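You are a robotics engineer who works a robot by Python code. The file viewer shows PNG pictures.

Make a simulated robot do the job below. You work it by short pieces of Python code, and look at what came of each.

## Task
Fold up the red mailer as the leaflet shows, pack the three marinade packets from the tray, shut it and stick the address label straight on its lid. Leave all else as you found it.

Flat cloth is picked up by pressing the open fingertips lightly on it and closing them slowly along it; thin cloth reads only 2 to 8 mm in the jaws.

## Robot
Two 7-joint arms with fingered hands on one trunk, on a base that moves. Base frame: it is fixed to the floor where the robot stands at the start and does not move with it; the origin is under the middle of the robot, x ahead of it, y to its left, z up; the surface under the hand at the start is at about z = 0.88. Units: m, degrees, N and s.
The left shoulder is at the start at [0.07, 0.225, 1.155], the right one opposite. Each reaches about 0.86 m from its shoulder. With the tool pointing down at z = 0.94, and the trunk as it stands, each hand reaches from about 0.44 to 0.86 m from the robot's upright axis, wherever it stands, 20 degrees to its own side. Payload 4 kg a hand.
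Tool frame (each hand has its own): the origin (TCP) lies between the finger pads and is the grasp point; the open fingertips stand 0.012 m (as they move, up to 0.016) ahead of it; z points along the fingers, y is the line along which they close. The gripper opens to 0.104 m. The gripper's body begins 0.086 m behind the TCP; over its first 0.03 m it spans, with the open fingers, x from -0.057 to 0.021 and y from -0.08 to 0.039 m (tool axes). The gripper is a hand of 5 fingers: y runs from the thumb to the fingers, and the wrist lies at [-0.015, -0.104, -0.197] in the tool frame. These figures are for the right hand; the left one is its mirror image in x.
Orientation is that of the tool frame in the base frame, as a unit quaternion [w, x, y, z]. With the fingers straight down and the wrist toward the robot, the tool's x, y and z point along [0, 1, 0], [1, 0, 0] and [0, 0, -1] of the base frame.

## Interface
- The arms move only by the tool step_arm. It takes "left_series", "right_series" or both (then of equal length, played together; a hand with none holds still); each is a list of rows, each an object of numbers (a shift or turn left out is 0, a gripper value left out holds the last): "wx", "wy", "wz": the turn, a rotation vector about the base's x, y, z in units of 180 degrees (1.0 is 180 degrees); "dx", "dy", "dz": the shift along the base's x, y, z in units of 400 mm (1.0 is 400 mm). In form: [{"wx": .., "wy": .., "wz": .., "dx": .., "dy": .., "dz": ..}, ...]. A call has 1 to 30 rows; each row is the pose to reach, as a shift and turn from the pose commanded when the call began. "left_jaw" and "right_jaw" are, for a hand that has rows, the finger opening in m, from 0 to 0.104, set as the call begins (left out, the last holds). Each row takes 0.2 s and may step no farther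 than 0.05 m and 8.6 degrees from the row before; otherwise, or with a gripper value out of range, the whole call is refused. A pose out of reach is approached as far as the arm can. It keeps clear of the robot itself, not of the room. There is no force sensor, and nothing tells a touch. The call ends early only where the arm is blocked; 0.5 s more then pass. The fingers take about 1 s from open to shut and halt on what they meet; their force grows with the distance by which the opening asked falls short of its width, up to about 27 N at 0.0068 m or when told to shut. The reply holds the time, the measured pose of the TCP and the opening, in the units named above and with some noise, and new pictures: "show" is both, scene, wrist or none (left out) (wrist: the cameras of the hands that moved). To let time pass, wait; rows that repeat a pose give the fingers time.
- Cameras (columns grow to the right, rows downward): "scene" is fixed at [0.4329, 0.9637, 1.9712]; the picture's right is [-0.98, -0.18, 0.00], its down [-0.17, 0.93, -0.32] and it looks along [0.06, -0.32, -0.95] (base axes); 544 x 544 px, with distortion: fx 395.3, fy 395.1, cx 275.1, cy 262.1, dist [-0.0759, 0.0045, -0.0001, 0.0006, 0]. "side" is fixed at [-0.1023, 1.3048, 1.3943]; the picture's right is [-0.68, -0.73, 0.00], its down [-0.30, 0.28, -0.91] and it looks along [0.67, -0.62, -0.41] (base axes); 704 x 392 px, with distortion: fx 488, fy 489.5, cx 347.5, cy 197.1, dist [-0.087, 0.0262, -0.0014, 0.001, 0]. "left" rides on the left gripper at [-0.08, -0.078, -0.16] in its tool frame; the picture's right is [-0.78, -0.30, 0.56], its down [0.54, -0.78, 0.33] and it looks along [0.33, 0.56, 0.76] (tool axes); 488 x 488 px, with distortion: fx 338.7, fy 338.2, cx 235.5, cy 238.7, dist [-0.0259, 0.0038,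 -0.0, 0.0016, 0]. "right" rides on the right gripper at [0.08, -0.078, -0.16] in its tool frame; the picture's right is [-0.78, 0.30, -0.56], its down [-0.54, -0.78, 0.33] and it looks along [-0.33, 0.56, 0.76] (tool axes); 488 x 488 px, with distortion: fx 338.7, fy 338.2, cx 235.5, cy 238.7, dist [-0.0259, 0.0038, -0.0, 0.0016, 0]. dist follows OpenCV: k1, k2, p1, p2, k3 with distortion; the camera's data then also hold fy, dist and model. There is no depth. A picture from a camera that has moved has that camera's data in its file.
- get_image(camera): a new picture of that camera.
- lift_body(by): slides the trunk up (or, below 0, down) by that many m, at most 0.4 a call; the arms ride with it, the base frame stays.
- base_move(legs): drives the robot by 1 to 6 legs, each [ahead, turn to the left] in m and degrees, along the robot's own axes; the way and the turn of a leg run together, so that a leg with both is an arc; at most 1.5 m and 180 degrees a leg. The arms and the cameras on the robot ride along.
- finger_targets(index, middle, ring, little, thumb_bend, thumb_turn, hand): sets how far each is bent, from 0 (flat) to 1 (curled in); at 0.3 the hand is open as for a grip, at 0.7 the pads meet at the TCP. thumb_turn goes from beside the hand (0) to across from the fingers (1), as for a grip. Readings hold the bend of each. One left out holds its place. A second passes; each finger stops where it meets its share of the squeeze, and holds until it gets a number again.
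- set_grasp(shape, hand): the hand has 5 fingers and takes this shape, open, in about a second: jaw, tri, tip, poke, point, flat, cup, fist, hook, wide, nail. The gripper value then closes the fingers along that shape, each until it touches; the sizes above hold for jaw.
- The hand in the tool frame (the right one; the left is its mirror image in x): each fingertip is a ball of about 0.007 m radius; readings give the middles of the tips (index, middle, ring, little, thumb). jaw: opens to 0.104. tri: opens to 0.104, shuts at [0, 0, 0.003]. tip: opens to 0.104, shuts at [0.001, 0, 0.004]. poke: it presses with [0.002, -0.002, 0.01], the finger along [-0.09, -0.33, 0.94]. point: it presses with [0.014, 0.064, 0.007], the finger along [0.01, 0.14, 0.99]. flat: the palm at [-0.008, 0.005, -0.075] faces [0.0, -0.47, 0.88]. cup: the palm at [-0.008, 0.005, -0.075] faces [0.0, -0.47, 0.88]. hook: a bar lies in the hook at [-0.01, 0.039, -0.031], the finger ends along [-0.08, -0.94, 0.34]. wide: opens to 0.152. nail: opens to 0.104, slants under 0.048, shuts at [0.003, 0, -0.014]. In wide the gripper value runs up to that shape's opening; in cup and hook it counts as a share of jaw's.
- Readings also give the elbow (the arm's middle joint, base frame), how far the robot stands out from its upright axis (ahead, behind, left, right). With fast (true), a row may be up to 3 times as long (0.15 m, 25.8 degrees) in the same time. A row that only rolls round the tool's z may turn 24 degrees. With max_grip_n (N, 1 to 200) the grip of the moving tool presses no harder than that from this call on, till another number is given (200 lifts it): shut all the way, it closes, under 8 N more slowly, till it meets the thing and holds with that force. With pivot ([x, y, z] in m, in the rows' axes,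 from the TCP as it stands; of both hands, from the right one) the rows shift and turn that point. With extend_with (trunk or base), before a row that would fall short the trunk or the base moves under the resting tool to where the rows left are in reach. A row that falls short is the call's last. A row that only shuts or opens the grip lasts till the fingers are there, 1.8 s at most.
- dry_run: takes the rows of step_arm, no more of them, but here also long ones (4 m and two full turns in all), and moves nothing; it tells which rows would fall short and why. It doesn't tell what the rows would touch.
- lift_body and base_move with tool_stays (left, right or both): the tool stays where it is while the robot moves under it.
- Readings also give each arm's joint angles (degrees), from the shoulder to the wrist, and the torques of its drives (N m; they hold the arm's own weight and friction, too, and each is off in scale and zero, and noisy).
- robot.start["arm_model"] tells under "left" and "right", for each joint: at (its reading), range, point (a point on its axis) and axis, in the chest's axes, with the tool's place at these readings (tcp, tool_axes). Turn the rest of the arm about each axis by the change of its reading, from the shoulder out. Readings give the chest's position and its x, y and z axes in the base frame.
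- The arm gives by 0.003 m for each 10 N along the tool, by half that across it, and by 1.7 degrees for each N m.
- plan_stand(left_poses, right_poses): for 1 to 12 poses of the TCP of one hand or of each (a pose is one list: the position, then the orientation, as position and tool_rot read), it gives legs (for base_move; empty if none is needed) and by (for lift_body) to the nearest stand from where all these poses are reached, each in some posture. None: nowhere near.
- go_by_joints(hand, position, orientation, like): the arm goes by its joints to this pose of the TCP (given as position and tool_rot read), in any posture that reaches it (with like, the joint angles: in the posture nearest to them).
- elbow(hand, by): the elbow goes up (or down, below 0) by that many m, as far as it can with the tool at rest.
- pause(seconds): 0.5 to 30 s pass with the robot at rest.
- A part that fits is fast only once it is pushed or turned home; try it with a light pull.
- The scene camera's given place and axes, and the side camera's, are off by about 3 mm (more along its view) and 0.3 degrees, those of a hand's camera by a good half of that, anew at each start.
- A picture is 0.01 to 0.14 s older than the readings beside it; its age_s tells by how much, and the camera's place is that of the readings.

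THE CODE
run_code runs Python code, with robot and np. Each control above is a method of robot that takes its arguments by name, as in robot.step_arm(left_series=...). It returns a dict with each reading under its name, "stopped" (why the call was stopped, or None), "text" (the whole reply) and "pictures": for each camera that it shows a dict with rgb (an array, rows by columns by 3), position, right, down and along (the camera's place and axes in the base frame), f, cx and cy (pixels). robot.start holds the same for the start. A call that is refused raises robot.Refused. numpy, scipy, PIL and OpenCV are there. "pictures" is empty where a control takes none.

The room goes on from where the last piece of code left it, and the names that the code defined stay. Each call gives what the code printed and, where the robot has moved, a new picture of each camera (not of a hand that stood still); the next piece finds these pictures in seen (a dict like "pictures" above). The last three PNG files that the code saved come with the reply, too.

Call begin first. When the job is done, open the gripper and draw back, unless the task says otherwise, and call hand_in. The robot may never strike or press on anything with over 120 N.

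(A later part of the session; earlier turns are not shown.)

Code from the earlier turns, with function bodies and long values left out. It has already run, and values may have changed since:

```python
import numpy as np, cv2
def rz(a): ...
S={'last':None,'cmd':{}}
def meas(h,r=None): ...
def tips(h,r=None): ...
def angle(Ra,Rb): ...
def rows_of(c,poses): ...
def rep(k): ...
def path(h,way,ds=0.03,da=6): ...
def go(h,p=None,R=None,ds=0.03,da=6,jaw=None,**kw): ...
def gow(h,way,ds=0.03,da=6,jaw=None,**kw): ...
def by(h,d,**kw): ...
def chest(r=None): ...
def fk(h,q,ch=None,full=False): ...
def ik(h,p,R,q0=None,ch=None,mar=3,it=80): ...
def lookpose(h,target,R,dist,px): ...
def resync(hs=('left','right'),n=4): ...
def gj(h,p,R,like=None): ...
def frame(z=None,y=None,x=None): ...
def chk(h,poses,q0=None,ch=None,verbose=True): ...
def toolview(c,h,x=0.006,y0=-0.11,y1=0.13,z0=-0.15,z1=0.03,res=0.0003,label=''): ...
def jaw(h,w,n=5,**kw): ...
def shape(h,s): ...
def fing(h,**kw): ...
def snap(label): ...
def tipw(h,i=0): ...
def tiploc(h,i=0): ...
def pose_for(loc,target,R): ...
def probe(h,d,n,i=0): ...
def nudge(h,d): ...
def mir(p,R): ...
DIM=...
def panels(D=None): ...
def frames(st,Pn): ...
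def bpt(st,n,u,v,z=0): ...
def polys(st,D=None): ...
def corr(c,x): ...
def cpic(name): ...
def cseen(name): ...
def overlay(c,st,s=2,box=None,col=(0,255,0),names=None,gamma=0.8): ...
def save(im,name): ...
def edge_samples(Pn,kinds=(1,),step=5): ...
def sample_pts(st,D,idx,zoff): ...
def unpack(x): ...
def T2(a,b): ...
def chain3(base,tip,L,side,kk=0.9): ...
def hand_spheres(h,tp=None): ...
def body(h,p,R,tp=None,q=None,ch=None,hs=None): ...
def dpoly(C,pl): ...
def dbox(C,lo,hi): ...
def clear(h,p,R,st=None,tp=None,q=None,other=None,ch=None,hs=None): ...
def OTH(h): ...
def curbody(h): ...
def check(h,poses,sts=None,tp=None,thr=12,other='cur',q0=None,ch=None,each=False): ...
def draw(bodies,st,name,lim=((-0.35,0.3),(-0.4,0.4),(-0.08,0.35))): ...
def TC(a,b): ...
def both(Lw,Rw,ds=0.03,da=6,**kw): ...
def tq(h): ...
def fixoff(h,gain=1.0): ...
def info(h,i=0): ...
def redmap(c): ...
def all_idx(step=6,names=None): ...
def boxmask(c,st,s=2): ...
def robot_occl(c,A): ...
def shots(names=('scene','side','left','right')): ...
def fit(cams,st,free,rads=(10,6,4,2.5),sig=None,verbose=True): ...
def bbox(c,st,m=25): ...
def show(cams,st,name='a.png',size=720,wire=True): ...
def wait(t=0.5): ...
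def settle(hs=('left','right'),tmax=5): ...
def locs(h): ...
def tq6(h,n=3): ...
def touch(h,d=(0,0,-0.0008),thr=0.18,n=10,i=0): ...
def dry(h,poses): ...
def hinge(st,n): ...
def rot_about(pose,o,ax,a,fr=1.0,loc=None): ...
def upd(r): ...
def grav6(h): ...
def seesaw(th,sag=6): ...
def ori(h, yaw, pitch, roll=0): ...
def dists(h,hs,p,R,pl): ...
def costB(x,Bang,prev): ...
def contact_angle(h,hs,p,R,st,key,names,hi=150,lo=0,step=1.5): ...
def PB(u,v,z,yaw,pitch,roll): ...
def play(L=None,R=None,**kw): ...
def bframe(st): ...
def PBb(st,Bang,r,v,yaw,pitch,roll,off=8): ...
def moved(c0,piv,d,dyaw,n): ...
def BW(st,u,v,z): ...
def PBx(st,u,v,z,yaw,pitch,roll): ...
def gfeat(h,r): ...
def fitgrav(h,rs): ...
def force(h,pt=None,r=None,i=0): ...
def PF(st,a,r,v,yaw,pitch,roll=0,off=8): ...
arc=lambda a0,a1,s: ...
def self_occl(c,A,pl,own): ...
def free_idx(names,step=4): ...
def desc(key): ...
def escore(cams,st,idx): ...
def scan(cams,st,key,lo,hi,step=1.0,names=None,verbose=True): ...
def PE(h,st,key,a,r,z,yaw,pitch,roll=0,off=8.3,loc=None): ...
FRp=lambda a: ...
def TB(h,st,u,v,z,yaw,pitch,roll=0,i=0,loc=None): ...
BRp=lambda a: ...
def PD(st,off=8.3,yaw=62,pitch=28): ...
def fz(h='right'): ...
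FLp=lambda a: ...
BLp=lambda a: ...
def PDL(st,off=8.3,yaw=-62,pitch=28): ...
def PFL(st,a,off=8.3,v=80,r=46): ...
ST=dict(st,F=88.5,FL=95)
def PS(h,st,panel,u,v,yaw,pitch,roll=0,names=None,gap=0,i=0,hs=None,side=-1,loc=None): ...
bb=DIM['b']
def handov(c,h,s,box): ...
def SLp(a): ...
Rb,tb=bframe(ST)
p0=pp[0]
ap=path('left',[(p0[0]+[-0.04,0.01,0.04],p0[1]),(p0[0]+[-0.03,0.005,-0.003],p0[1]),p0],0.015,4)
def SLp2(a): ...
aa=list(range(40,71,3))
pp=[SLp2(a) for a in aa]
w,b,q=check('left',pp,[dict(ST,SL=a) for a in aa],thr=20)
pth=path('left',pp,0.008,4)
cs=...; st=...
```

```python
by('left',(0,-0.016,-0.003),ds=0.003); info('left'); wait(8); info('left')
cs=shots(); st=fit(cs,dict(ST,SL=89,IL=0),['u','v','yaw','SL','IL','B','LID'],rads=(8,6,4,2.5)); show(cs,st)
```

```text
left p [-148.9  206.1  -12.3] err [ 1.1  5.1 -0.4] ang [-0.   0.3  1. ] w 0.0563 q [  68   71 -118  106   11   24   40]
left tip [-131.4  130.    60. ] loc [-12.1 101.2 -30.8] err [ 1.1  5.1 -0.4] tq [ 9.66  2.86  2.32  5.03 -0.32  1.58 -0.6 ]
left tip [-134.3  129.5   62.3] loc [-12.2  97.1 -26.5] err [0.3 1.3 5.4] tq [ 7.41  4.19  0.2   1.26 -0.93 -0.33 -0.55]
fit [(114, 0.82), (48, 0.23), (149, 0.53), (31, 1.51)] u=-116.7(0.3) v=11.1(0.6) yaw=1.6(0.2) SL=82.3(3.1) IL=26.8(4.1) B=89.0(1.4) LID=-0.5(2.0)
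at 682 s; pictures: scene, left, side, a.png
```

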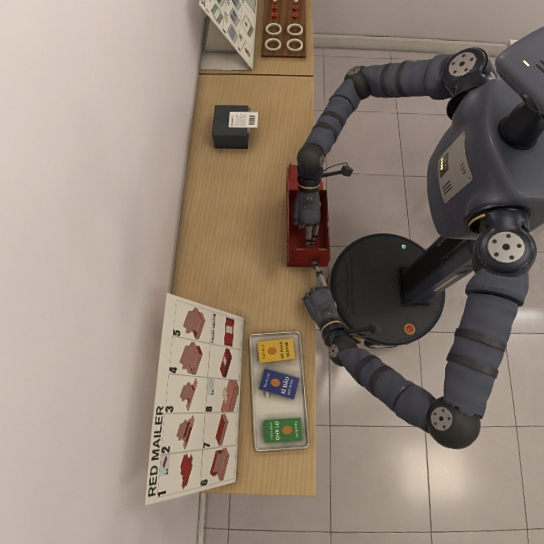

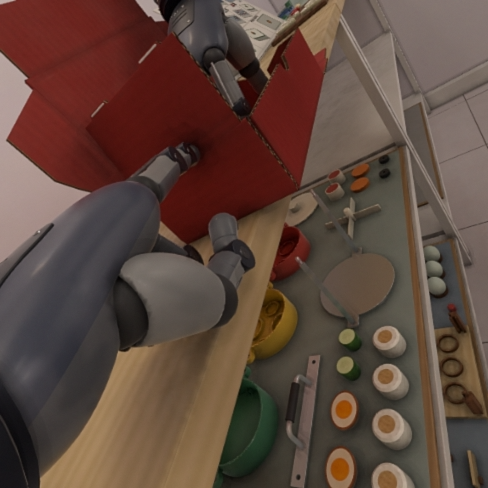

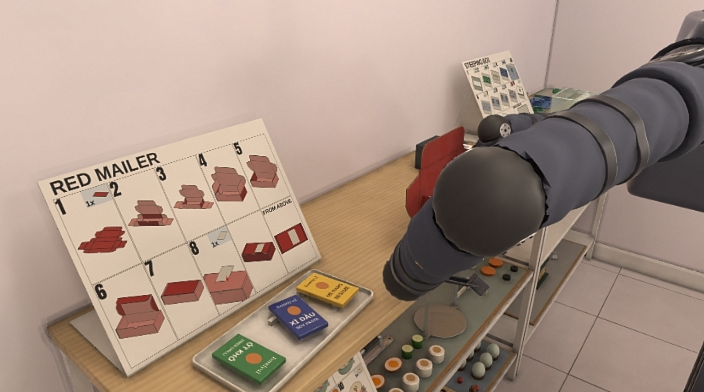

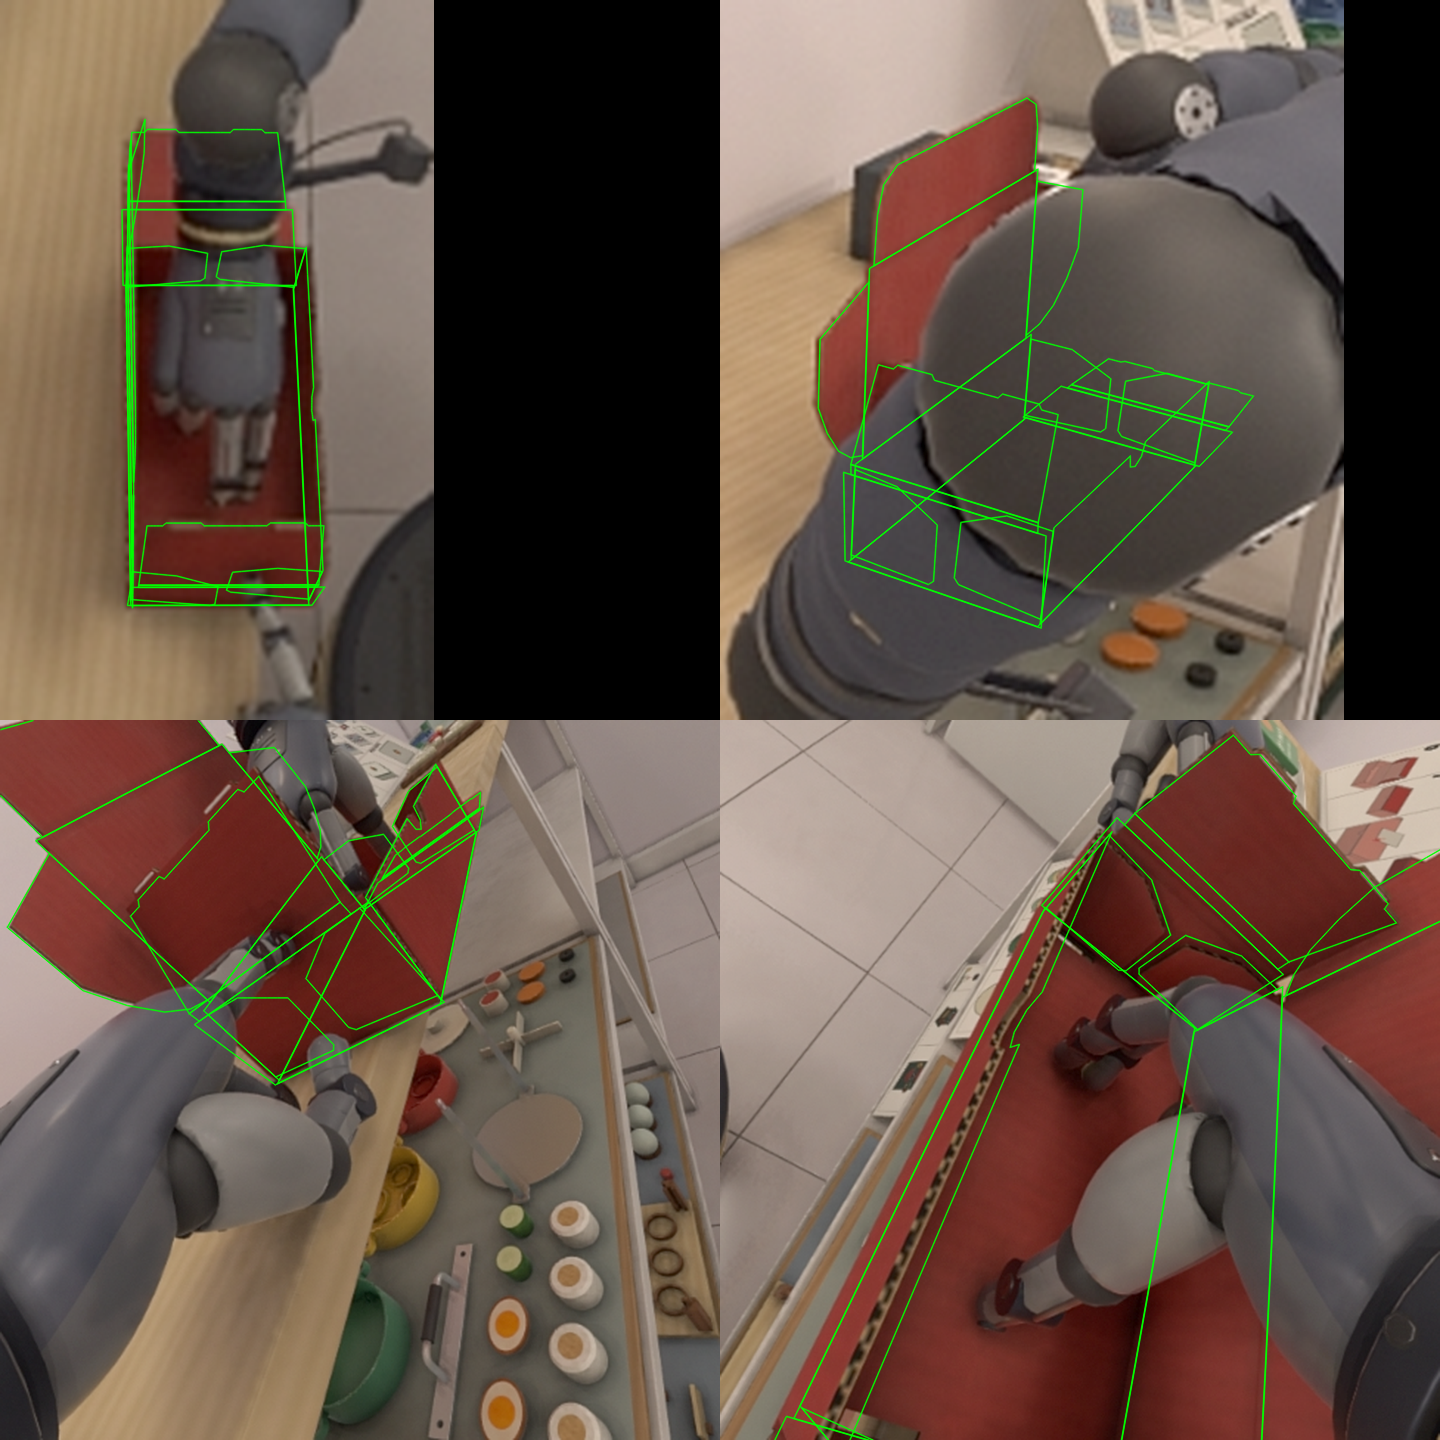

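```python
wait(0.5); info('left'); print(locs('left')); print(np.round(tips('left')*1000,1)); print(chest()[0])
print({k:v for k,v in clear('left',*meas('left'),st,q=S['last']['left_joint angles']).items() if v[0]<30})
cs=shots()
save(np.hstack([overlay(cs['left'],None,2,(0,0,400,400),gamma=0.6),overlay(cs['right'],None,2,(88,0,488,400),gamma=0.6)]),'a.png')
```

```text
left tip [-134.3  129.5   62.3] loc [-12.2  97.1 -26.5] err [0.3 1.3 5.4] tq [ 7.43  4.18  0.31  1.19 -0.94 -0.32 -0.56]
[[-12.2, 97.1, -26.5], [10.1, -7.0, -56.9], [24.7, -9.8, -63.2], [36.8, -11.3, -67.0], [-17.8, 30.7, -27.5]]
[[-134.3  129.5   62.3]
 [-151.9  236.7   40.5]
 [-140.2  247.    44.7]
 [-130.   254.2   47.3]
 [-161.   182.7   32.2]]
[-0.5431 -0.0041  0.3932]
{'table': (19.9, 'm3'), 'FL': (8.9, 'iT'), 'BL': (19.1, 'iT'), 'SL': (-4.4, 'iT'), 'PL': (-5.4, 'i3'), 'IL': (-5.2, 'i3')}
at 683 s; pictures: scene, side, a.png
```

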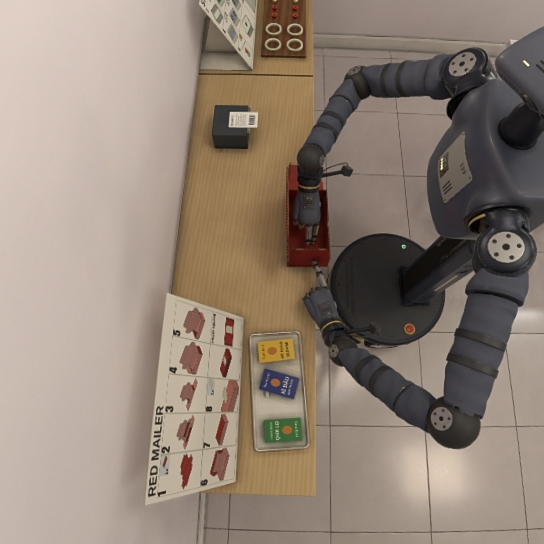

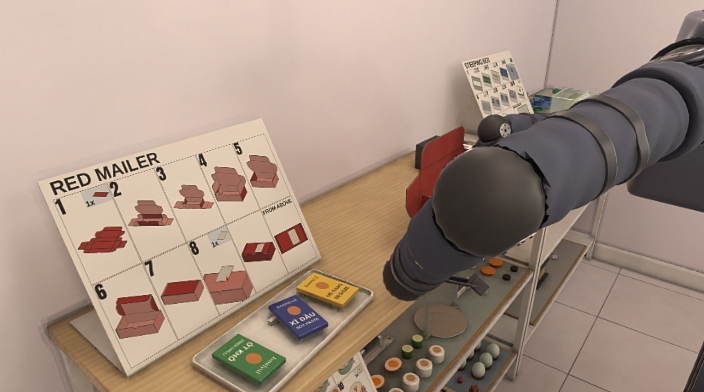

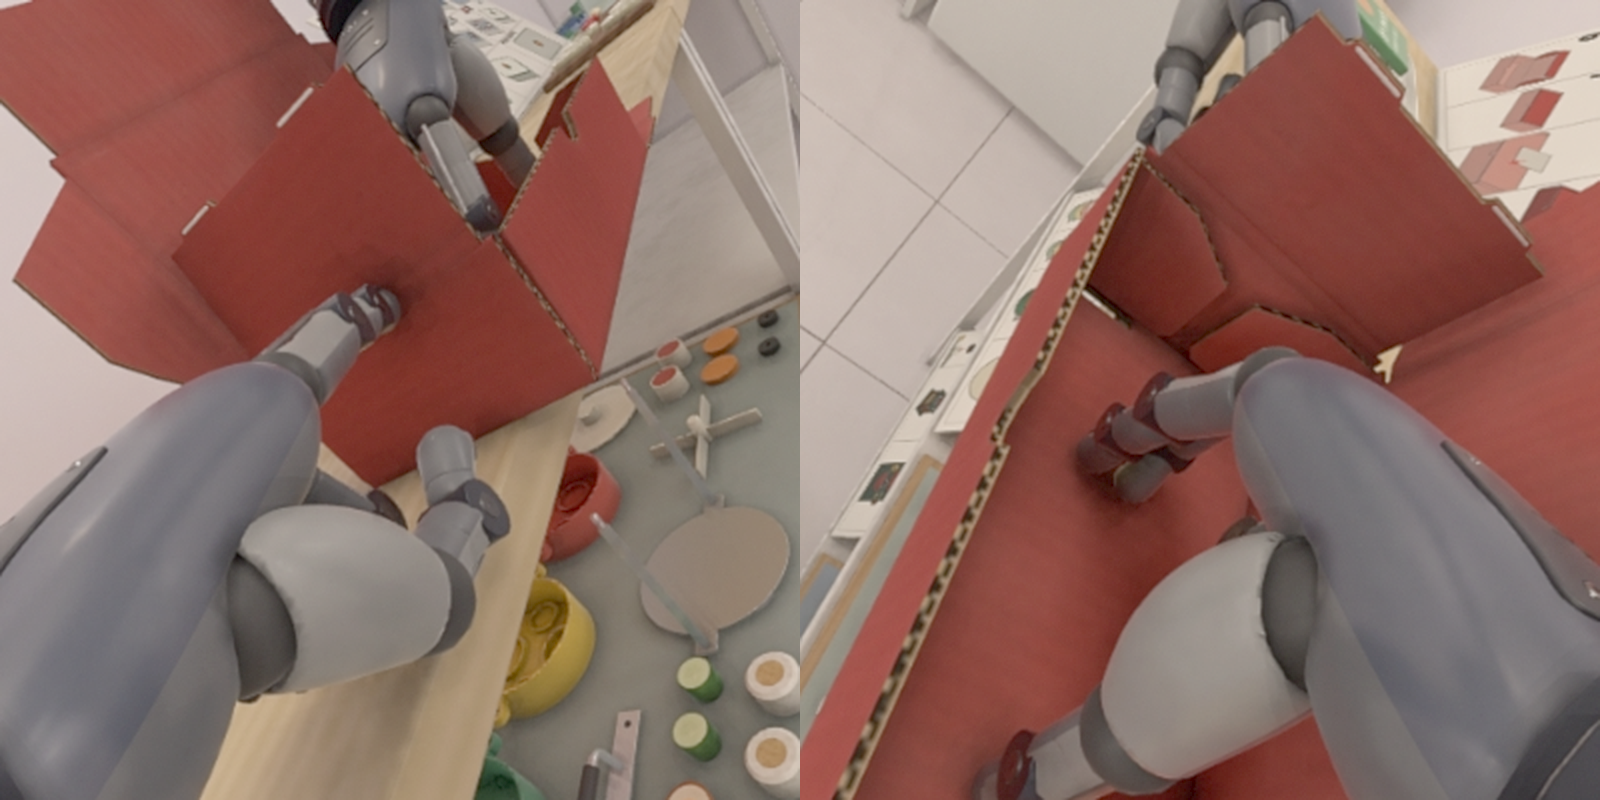

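```python
by('left',(0,0.012,0.006),ds=0.004,quiet=True); by('left',(0,0.05,0.03),ds=0.01); settle(('left',)); print(locs('left'))
cs=shots(); best=None
for s0 in (60,70,80):
    st=fit(cs,dict(ST,SL=s0,IL=0,PL=5,yaw=1.2),['u','v','yaw','SL','PL','B','LID'],rads=(10,6,4,2.5))
st=scan(cs,st,'F',75,105,names=['F'])
show(cs,st)
```

```text
left p [-150.9  264.4   25. ] err [-0.9  1.3  0.9] ang [ 0.3 -0.1  0.1] w 0.0507 q [  78   80 -124  105   -2   34   53]
[[-12.7, 95.8, -24.5], [10.1, -7.0, -56.9], [24.7, -9.8, -63.2], [36.8, -11.3, -67.0], [-17.8, 30.7, -27.5]]
fit [(50, 1.02), (51, 0.34), (162, 0.58), (53, 0.98)] u=-116.8(0.3) v=10.0(0.6) yaw=1.7(0.1) SL=68.0(1.6) PL=-8.0(3.1) B=87.0(0.9) LID=1.8(1.3)
fit [(49, 1.06), (51, 0.32), (164, 0.56), (45, 0.85)] u=-116.8(0.3) v=10.1(0.6) yaw=1.7(0.1) SL=68.0(1.5) PL=-8.8(3.1) B=87.1(0.9) LID=1.8(1.3)
fit [(83, 0.75), (51, 0.41), (163, 0.61), (46, 2.02)] u=-116.9(0.3) v=9.8(0.6) yaw=1.8(0.1) SL=65.1(0.8) PL=25.7(1.8) B=86.5(0.9) LID=2.5(1.3)
scan F 86.0 peak 11.3 med 1.3 [(87.0, 3.9), (75.0, 0.0), (87.0, 7.1), (85.0, 3.8)]
at 686 s; pictures: scene, left, side, a.png
```

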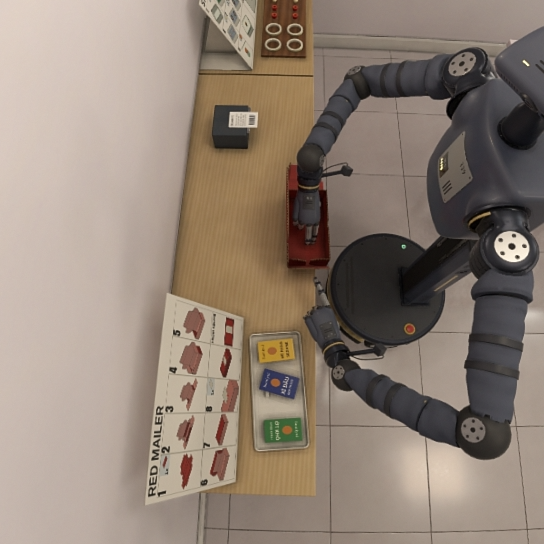

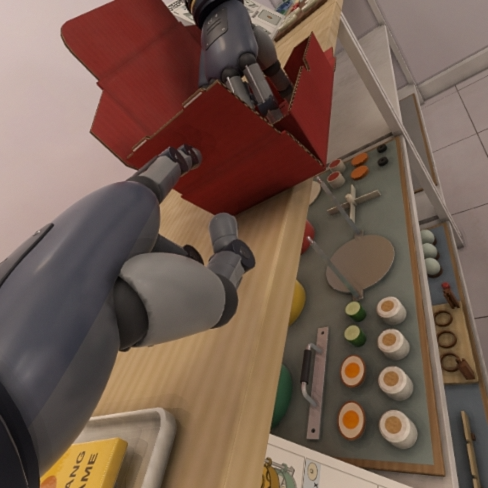

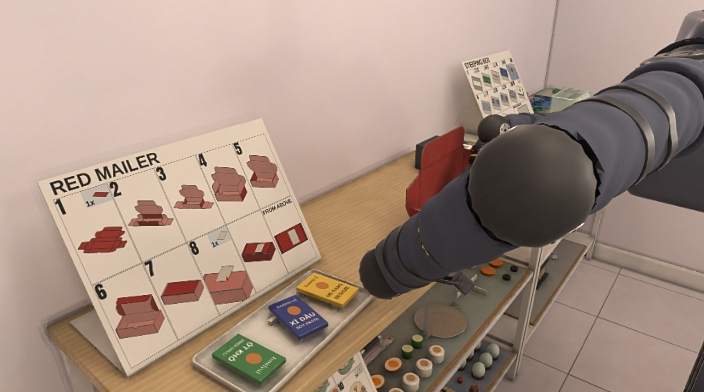

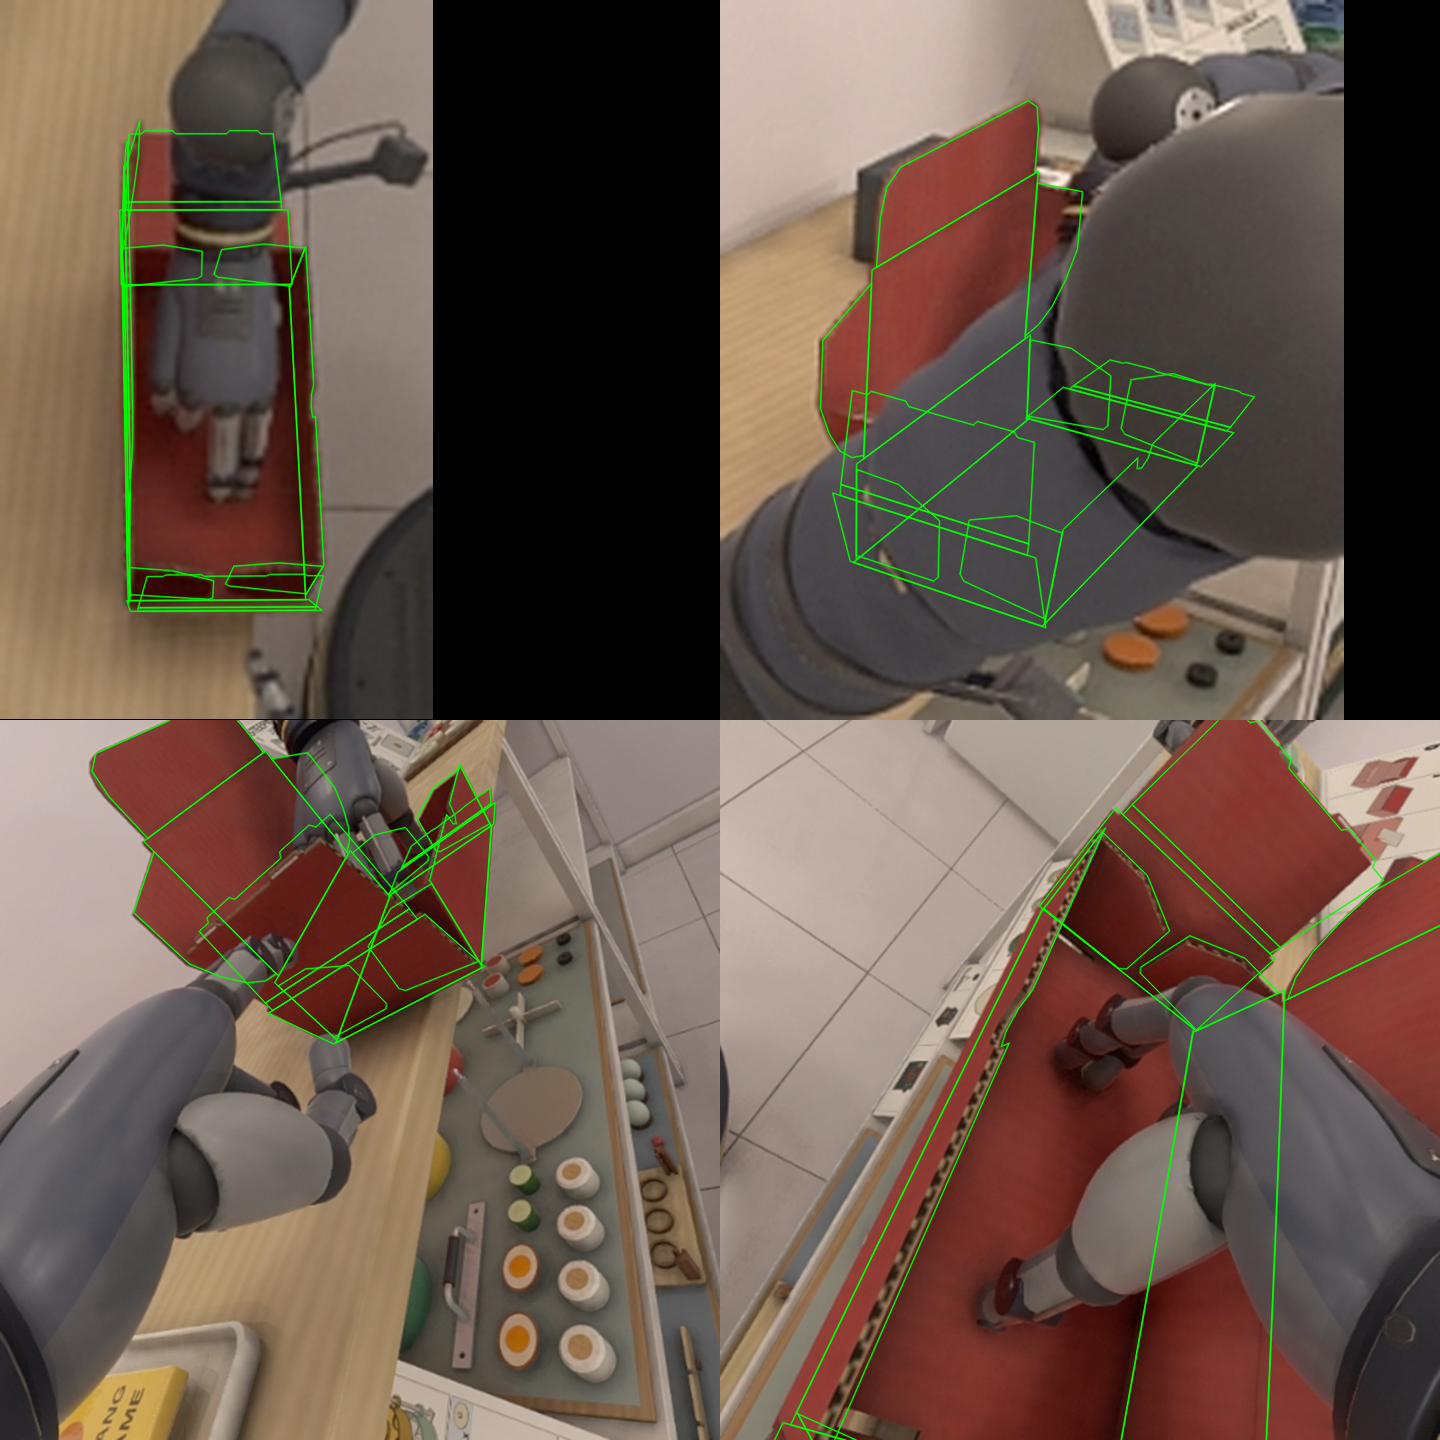

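```python
ST=fit(cs,dict(st,SL=66,PL=8,IL=0,F=86.5),['u','v','yaw','SL','PL'],rads=(4,2.5))
by('right',(0,0,0.012),ds=0.005,quiet=True)
RHR=rz(ST['yaw'])@ori('right',90,0); pHR=BW(ST,-8,-30,12)
go('right',pHR+[0,0,0.005],RHR,ds=0.008,quiet=True); go('right',pHR+[0,0,-0.008],RHR,ds=0.003)
print(np.round(tips('right')*1000,1))
go('left',np.array([-0.135,0.25,0.10]),ori('left',-85,25),ds=0.015)
shape('left','jaw'); jaw('left',0.045); settle(('left',)); print(locs('left'))
cs=shots(); ST=fit(cs,ST,['u','v','yaw','SL','PL','B','LID'],rads=(4,2.5)); show(cs,ST)
```

```text
fit [(100, 0.65), (51, 0.52), (157, 0.48), (42, 0.86)] u=-116.6(0.2) v=9.9(0.5) yaw=1.8(0.1) SL=67.9(1.5) PL=-8.5(3.1)
right p [-122.9  -18.9   13.7] err [0.7 1.5 9.7] ang [ 1.1 -0.6 -0. ] w 0.0914 q [ 46  33 -69 105  74 -60 -33]
[[-133.3   32.7   10.9]
 [-115.3   31.2   11.7]
 [ -98.6  -26.4   70.1]
 [ -86.   -26.9   76.5]
 [-121.5  -73.1   10.1]]
left p [-136.9  250.9  101.3] err [-1.9  0.9  1.3] ang [ 0.2 -0.4  0.1] w 0.0507 q [  93   78 -122  104  -21   49   74]
[[-5.6, 30.2, 3.3], [10.0, 29.7, 4.0], [28.1, 29.9, 0.1], [43.5, 31.4, -12.5], [-0.6, -30.9, 1.8]]
fit [(105, 0.93), (57, 1.44), (114, 1.35), (86, 1.16)] u=-117.5(0.3) v=11.7(0.9) yaw=1.5(0.1) SL=72.1(2.6) PL=-10.1(4.6) B=85.4(1.2) LID=3.3(1.8)
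at 695 s; pictures: scene, right, left, side, a.png
```

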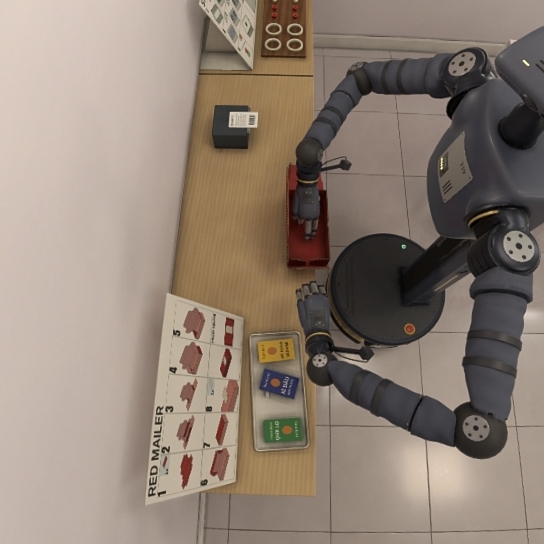

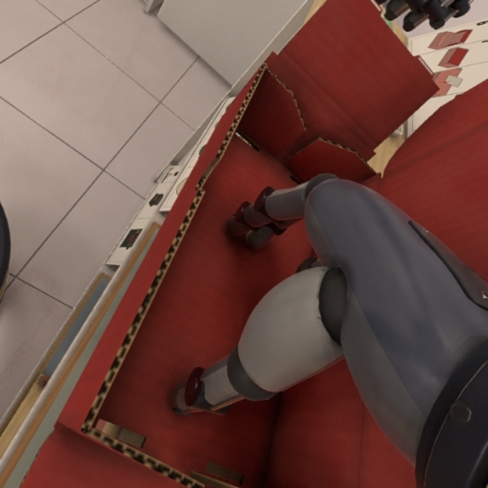

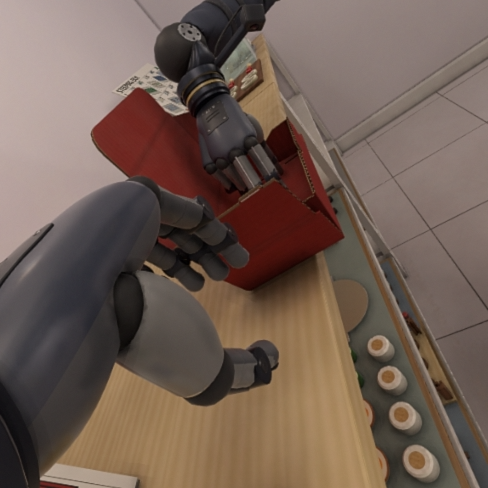

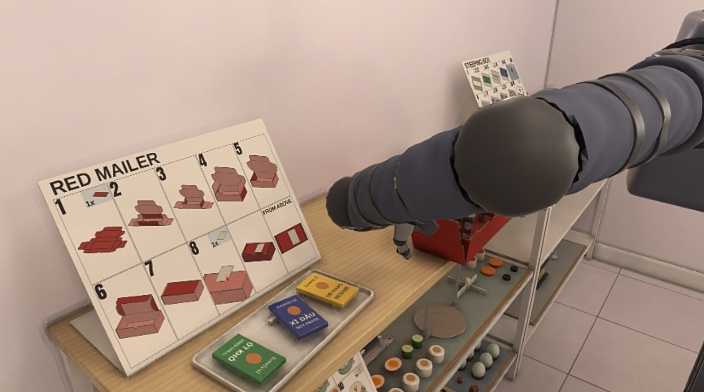

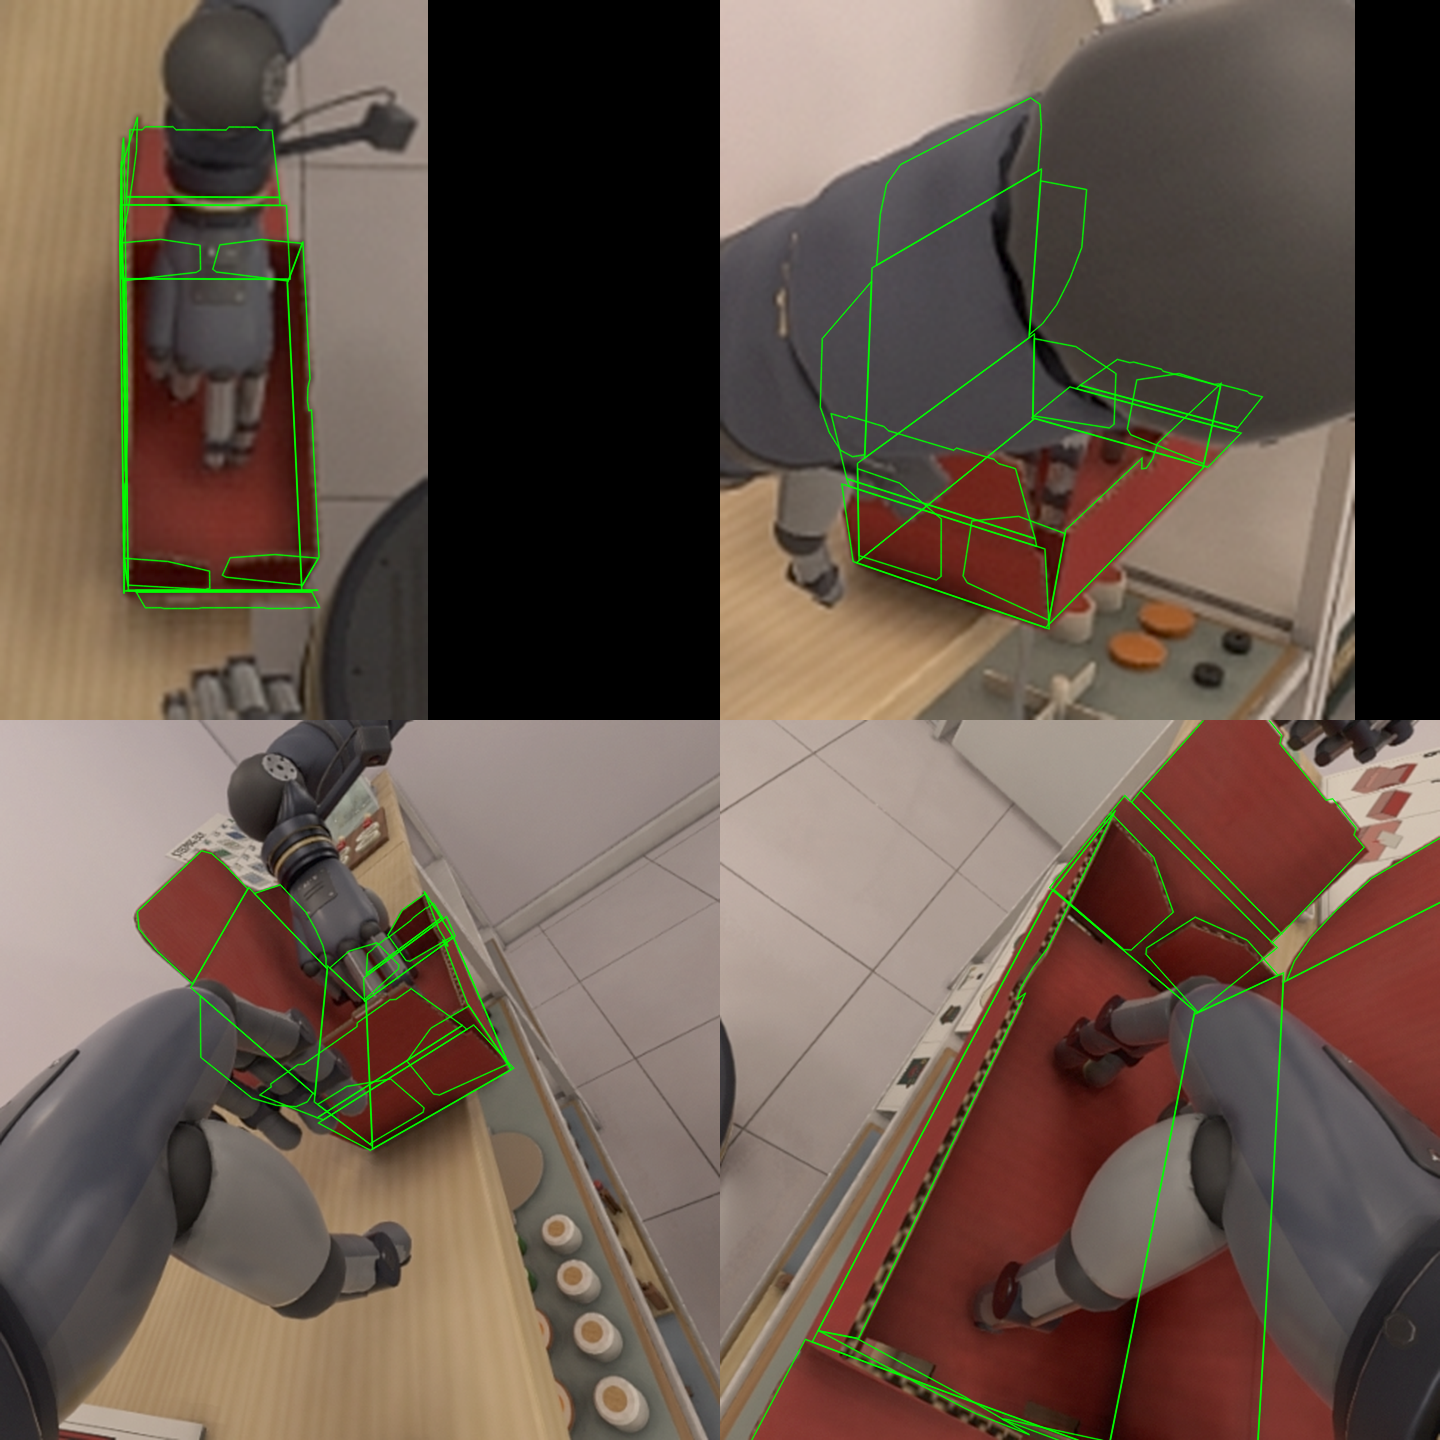

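```python
ST=dict(ST,u=-116.9,v=10.2,yaw=1.7,SL=68,PL=-3,IL=-3)
def sst(st,n,phi):
    S_=min(91,68+(phi-62)*0.48); th=phi-S_
    return dict(st,**{'S'+n:S_,'P'+n:th*0.55,'I'+n:th*0.45})
h2=DIM['b']+DIM['hs']+DIM['sp']
def ILp(phi,h='left',u=-2,r=None):
    s=1 if h=='left' else -1; n='L' if s>0 else 'R'
    pit=np.interp(phi,[60,110,180,205],[42,42,10,0]); r=r or np.interp(phi,[60,130,180,210],[36,38,35,31])
    return PS(h,sst(ST,n,phi),'I'+n,u,s*(h2+r),-90*s,pit,names=['I'+n],i=1)
ph=list(range(50,206,5)); pp=[ILp(a) for a in ph]
Rb,tb=bframe(ST)
for a,(p,R) in zip(ph,pp):
    if a%15==0 or a==205: print(a,np.round(Rb.T@(p+R@tiploc('left',1)-tb)*1000,1),np.round(Rb.T@(p+R@tiploc('left',4)-tb)*1000,1),{k:v for k,v in clear('left',p,R,sst(ST,'L',a),other=curbody('right')).items() if v[0]<14})
ap=path('left',[pp[0]],0.012,4)
w,b,q=check('left',ap,ST,thr=20); check('left',pp,[sst(ST,'L',a) for a in ph],q0=q,thr=20)
dry('left',ap+pp[1::2])
```

```text
60 [ -2.  171.4  85.1] [-12.6 217.9  46.2] {'IL': (-0.0, 'm3')}
75 [ -2.  151.9  97.1] [-12.6 198.4  58.2] {'IL': (-0.5, 'm3')}
90 [ -2.  130.4 103.5] [-12.6 176.9  64.6] {'IL': (-0.3, 'mT')}
105 [ -2.  111.9 105.2] [-12.6 158.4  66.3] {'IL': (-0.3, 'mT')}
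120 [ -2.   98.5 103.4] [-12.6 147.9  68.3] {'IL': (-0.3, 'mT')}
135 [-2.  88.6 98.6] [-12.6 141.9  69.7] {'IL': (-0.3, 'mT')}
150 [-2.  81.  91.1] [-12.6 137.4  68.8] {'IL': (-0.3, 'mT')}
165 [-2.  75.7 82.2] [-12.6 134.3  66.7] {'IL': (-0.3, 'mT')}
180 [-2.  72.8 72.5] [-12.6 132.8  64.1] {'SL': (12.6, 'tT'), 'PL': (12.6, 'tT'), 'IL': (-0.3, 'mT')}
195 [-2.  73.4 62.9] [-12.6 134.   60.9] {'SL': (13.5, 'tT'), 'PL': (13.5, 'tT'), 'IL': (-0.3, 'mT')}
205 [-2.  75.  57.1] [-12.6 135.6  59.3] {'IL': (-0.3, 'mT')}
left ik 0.0 q [  73   67 -117   90    4   61   47] {'IL': (18.2, 'm2', 4)}
left ik 0.0001 q [ 110   40 -144  115  -45   17  119] {'LID': (18.4, 'palm', 30), 'T': (19.9, 'palm', 24), 'SL': (12.6, 'tT', 26), 'PL': (12.6, 'tT', 26), 'IL': (-0.5, 'm3', 5), 'DL': (18.8, 'palm', 24), 'other': (27.6, 'm3/m1', 31)}
dry: every row is in reach
left fingertips at the last pose, as now bent (base frame): [[0.383, 0.549, 0.937], [0.399, 0.551, 0.937], [0.417, 0.554, 0.941], [0.432, 0.555, 0.953], [0.379, 0.61, 0.939]]
at 695 s; pictures: scene, side
```

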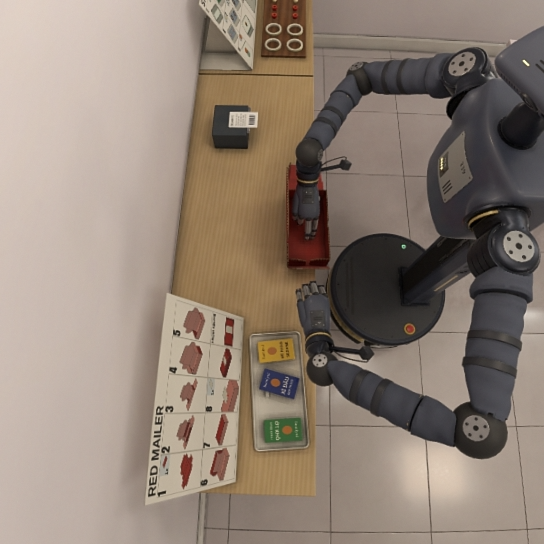

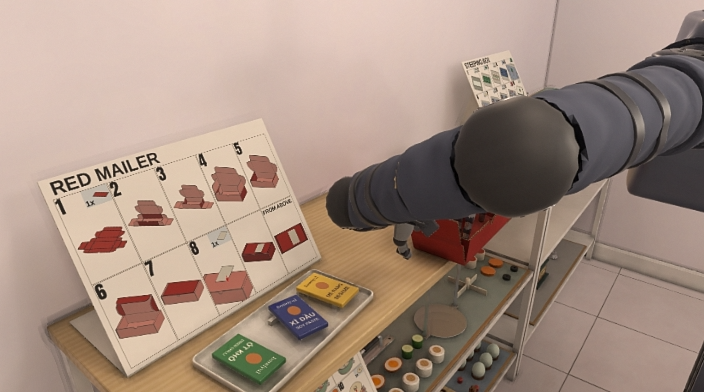

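```python
play(L=ap); fixoff('left')
i150=ph.index(150)
play(L=path('left',pp[1:i150+1],0.008,3)); info('left',1); print(locs('left'))
cs=shots(); st=fit(cs,sst(ST,'L',145),['u','v','yaw','SL','PL','IL'],rads=(8,6,4,2.5)); st=scan(cs,st,'IL',0,70); show(cs,st)
```

```text
left p [-134.9  219.4   56.4] err [ 0.2  1.7 -0.8] ang [-0.  -0.1  0.2] w 0.0464 q [  73   68 -117   90    3   61   48]
left p [-134.   119.8   82.8] err [-1.8  0.2 -0. ] ang [-0.  -0.1  0.1] w 0.0456 q [  94   59 -129  111  -12   28   73]
left tip [-122.2   91.6   91.6] loc [10.9 29.7  3.5] err [-1.8  0.2 -0. ] tq [14.39  0.66  3.28  1.3   0.81  0.29 -0.16]
[[-5.6, 30.2, 3.3], [10.9, 29.7, 3.5], [28.1, 29.9, 0.1], [43.5, 31.4, -12.5], [-0.6, -30.9, 1.8]]
fit [(122, 0.7), (159, 1.24), (115, 1.86), (54, 0.36)] u=-117.1(0.2) v=11.7(0.7) yaw=1.4(0.1) SL=90.9(2.4) PL=-14.0(31.4) IL=19.4(32.2)
scan IL 23.0 peak 0.6 med 0.4 [(11.0, 0.2), (70.0, 0.1), (2.0, 0.4), (20.0, 0.4)]
at 701 s; pictures: scene, left, side, a.png
```

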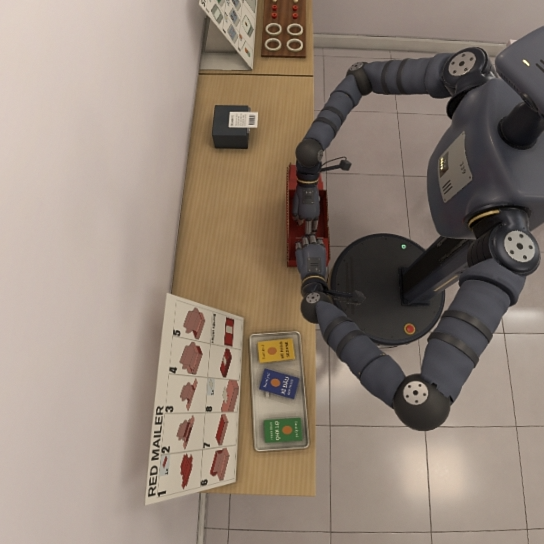

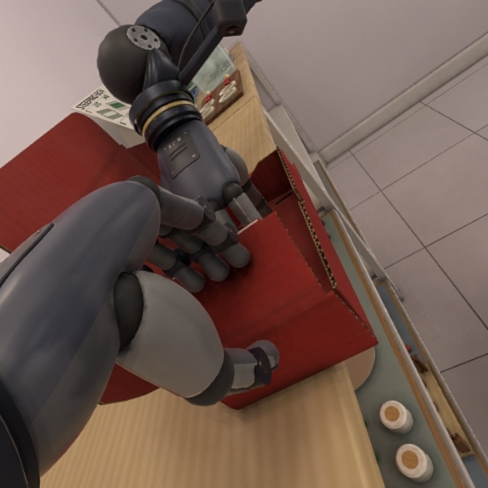

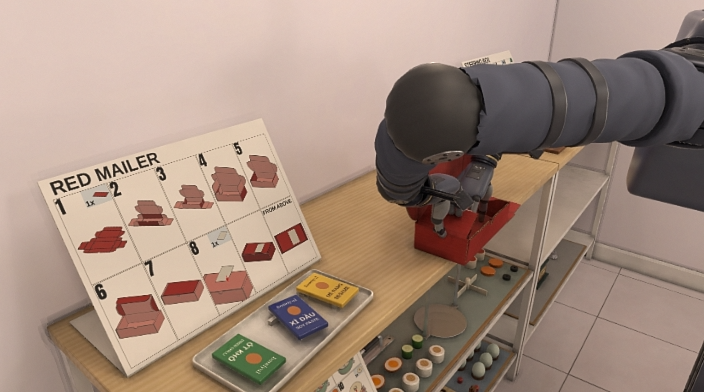

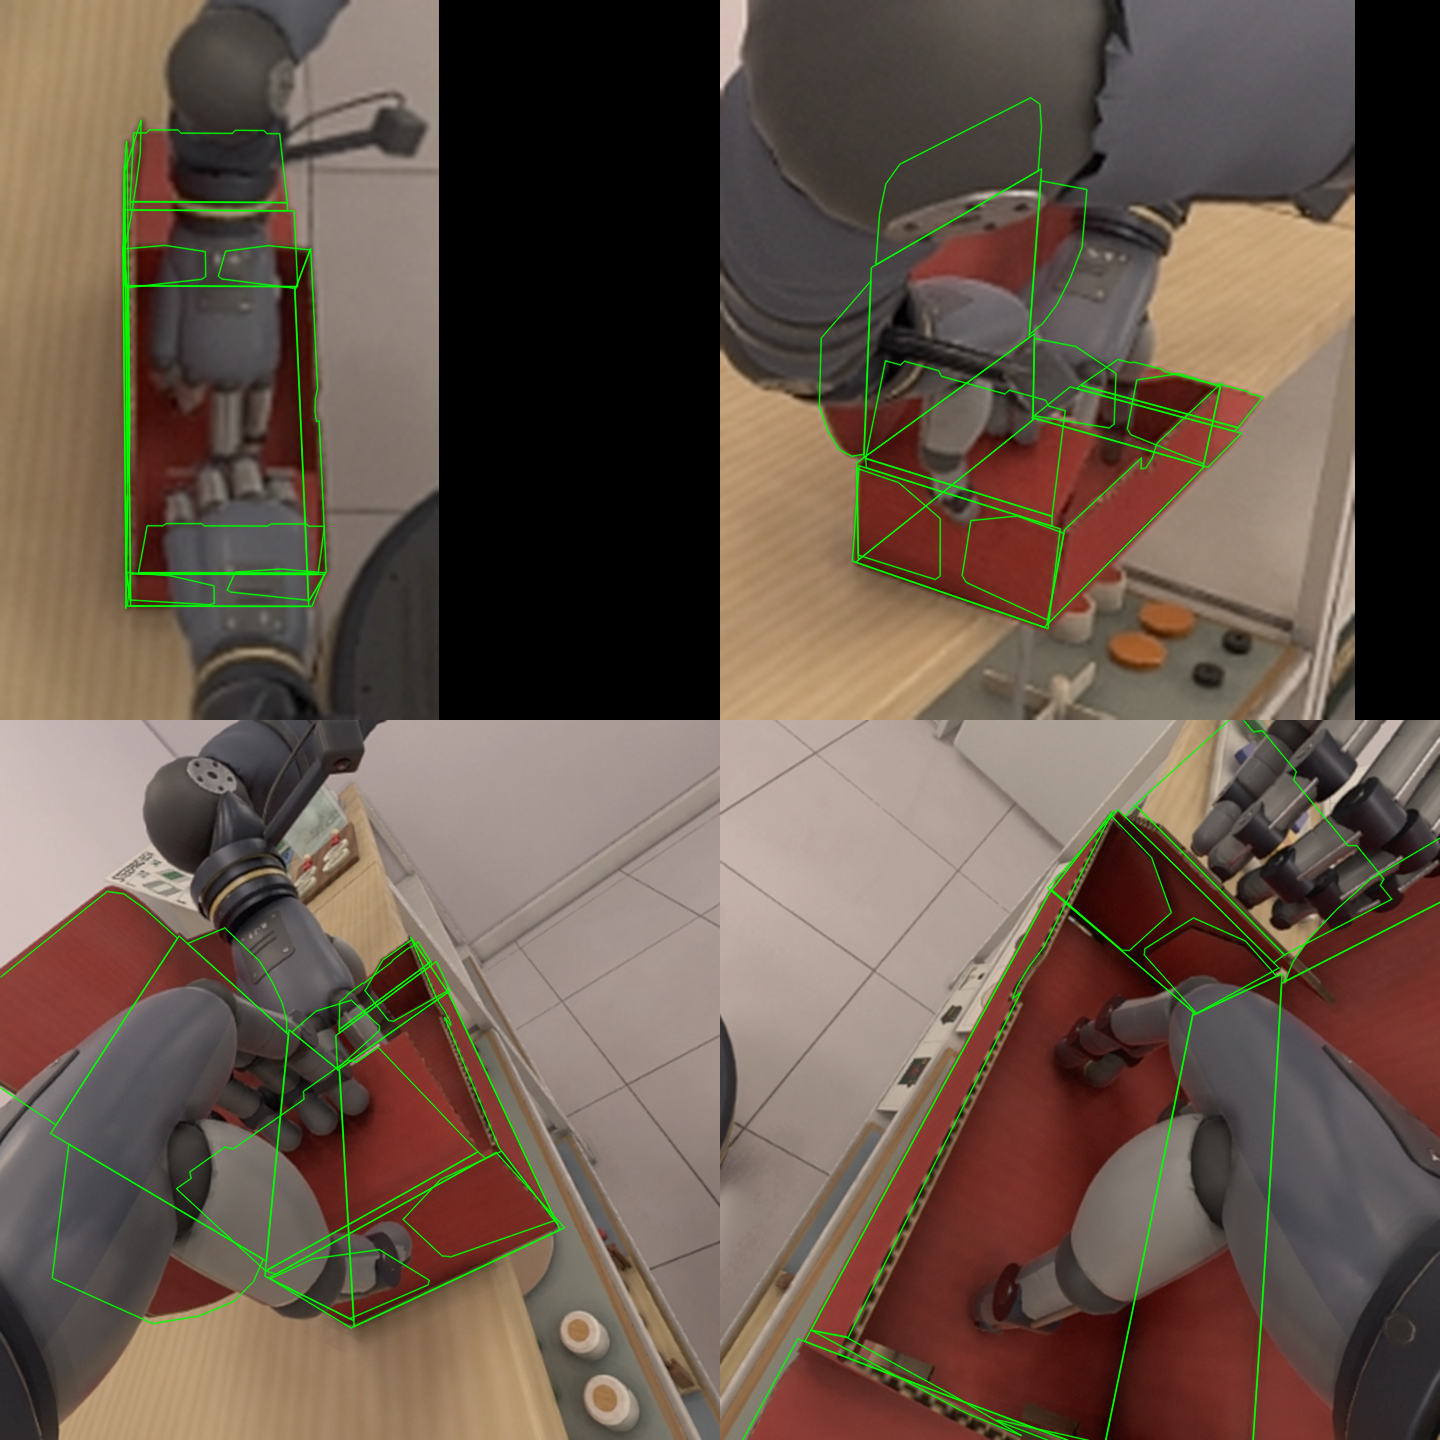

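```python
ST=dict(ST,v=10.8,yaw=1.5)
ph2=list(range(155,206,5)); pp=[ILp(a) for a in ph2]
play(L=path('left',pp,0.006,3)); info('left',1); print(locs('left'))
cs=shots(); st=sst(ST,'L',205); st=scan(cs,st,'IL',30,80); show(cs,st)
save(np.hstack([overlay(cs['left'],None,3,(150,120,420,420),gamma=0.6),overlay(cs['right'],None,3,(200,0,488,300),gamma=0.55)]),'b.png')
```

```text
left p [-132.1  115.7   62.6] err [0.4 0.6 2. ] ang [ 0.1 -0.2  0.1] w 0.0456 q [ 112   38 -147  115  -38   15  112]
left tip [-120.4   86.6   58.5] loc [10.9 29.4  4.1] err [0.4 0.6 2. ] tq [16.66 -0.47  1.95 -0.39  0.31 -0.03 -0.06]
[[-6.2, 29.2, 3.8], [10.9, 29.4, 4.1], [28.1, 29.9, 0.1], [43.5, 31.4, -12.5], [-0.6, -30.9, 1.8]]
scan IL 69.0 peak 1.5 med 1.0 [(33.0, 0.2), (46.0, 0.1), (74.0, 0.6), (42.0, 1.3)]
at 704 s; pictures: scene, left, side, a.png, b.png
```

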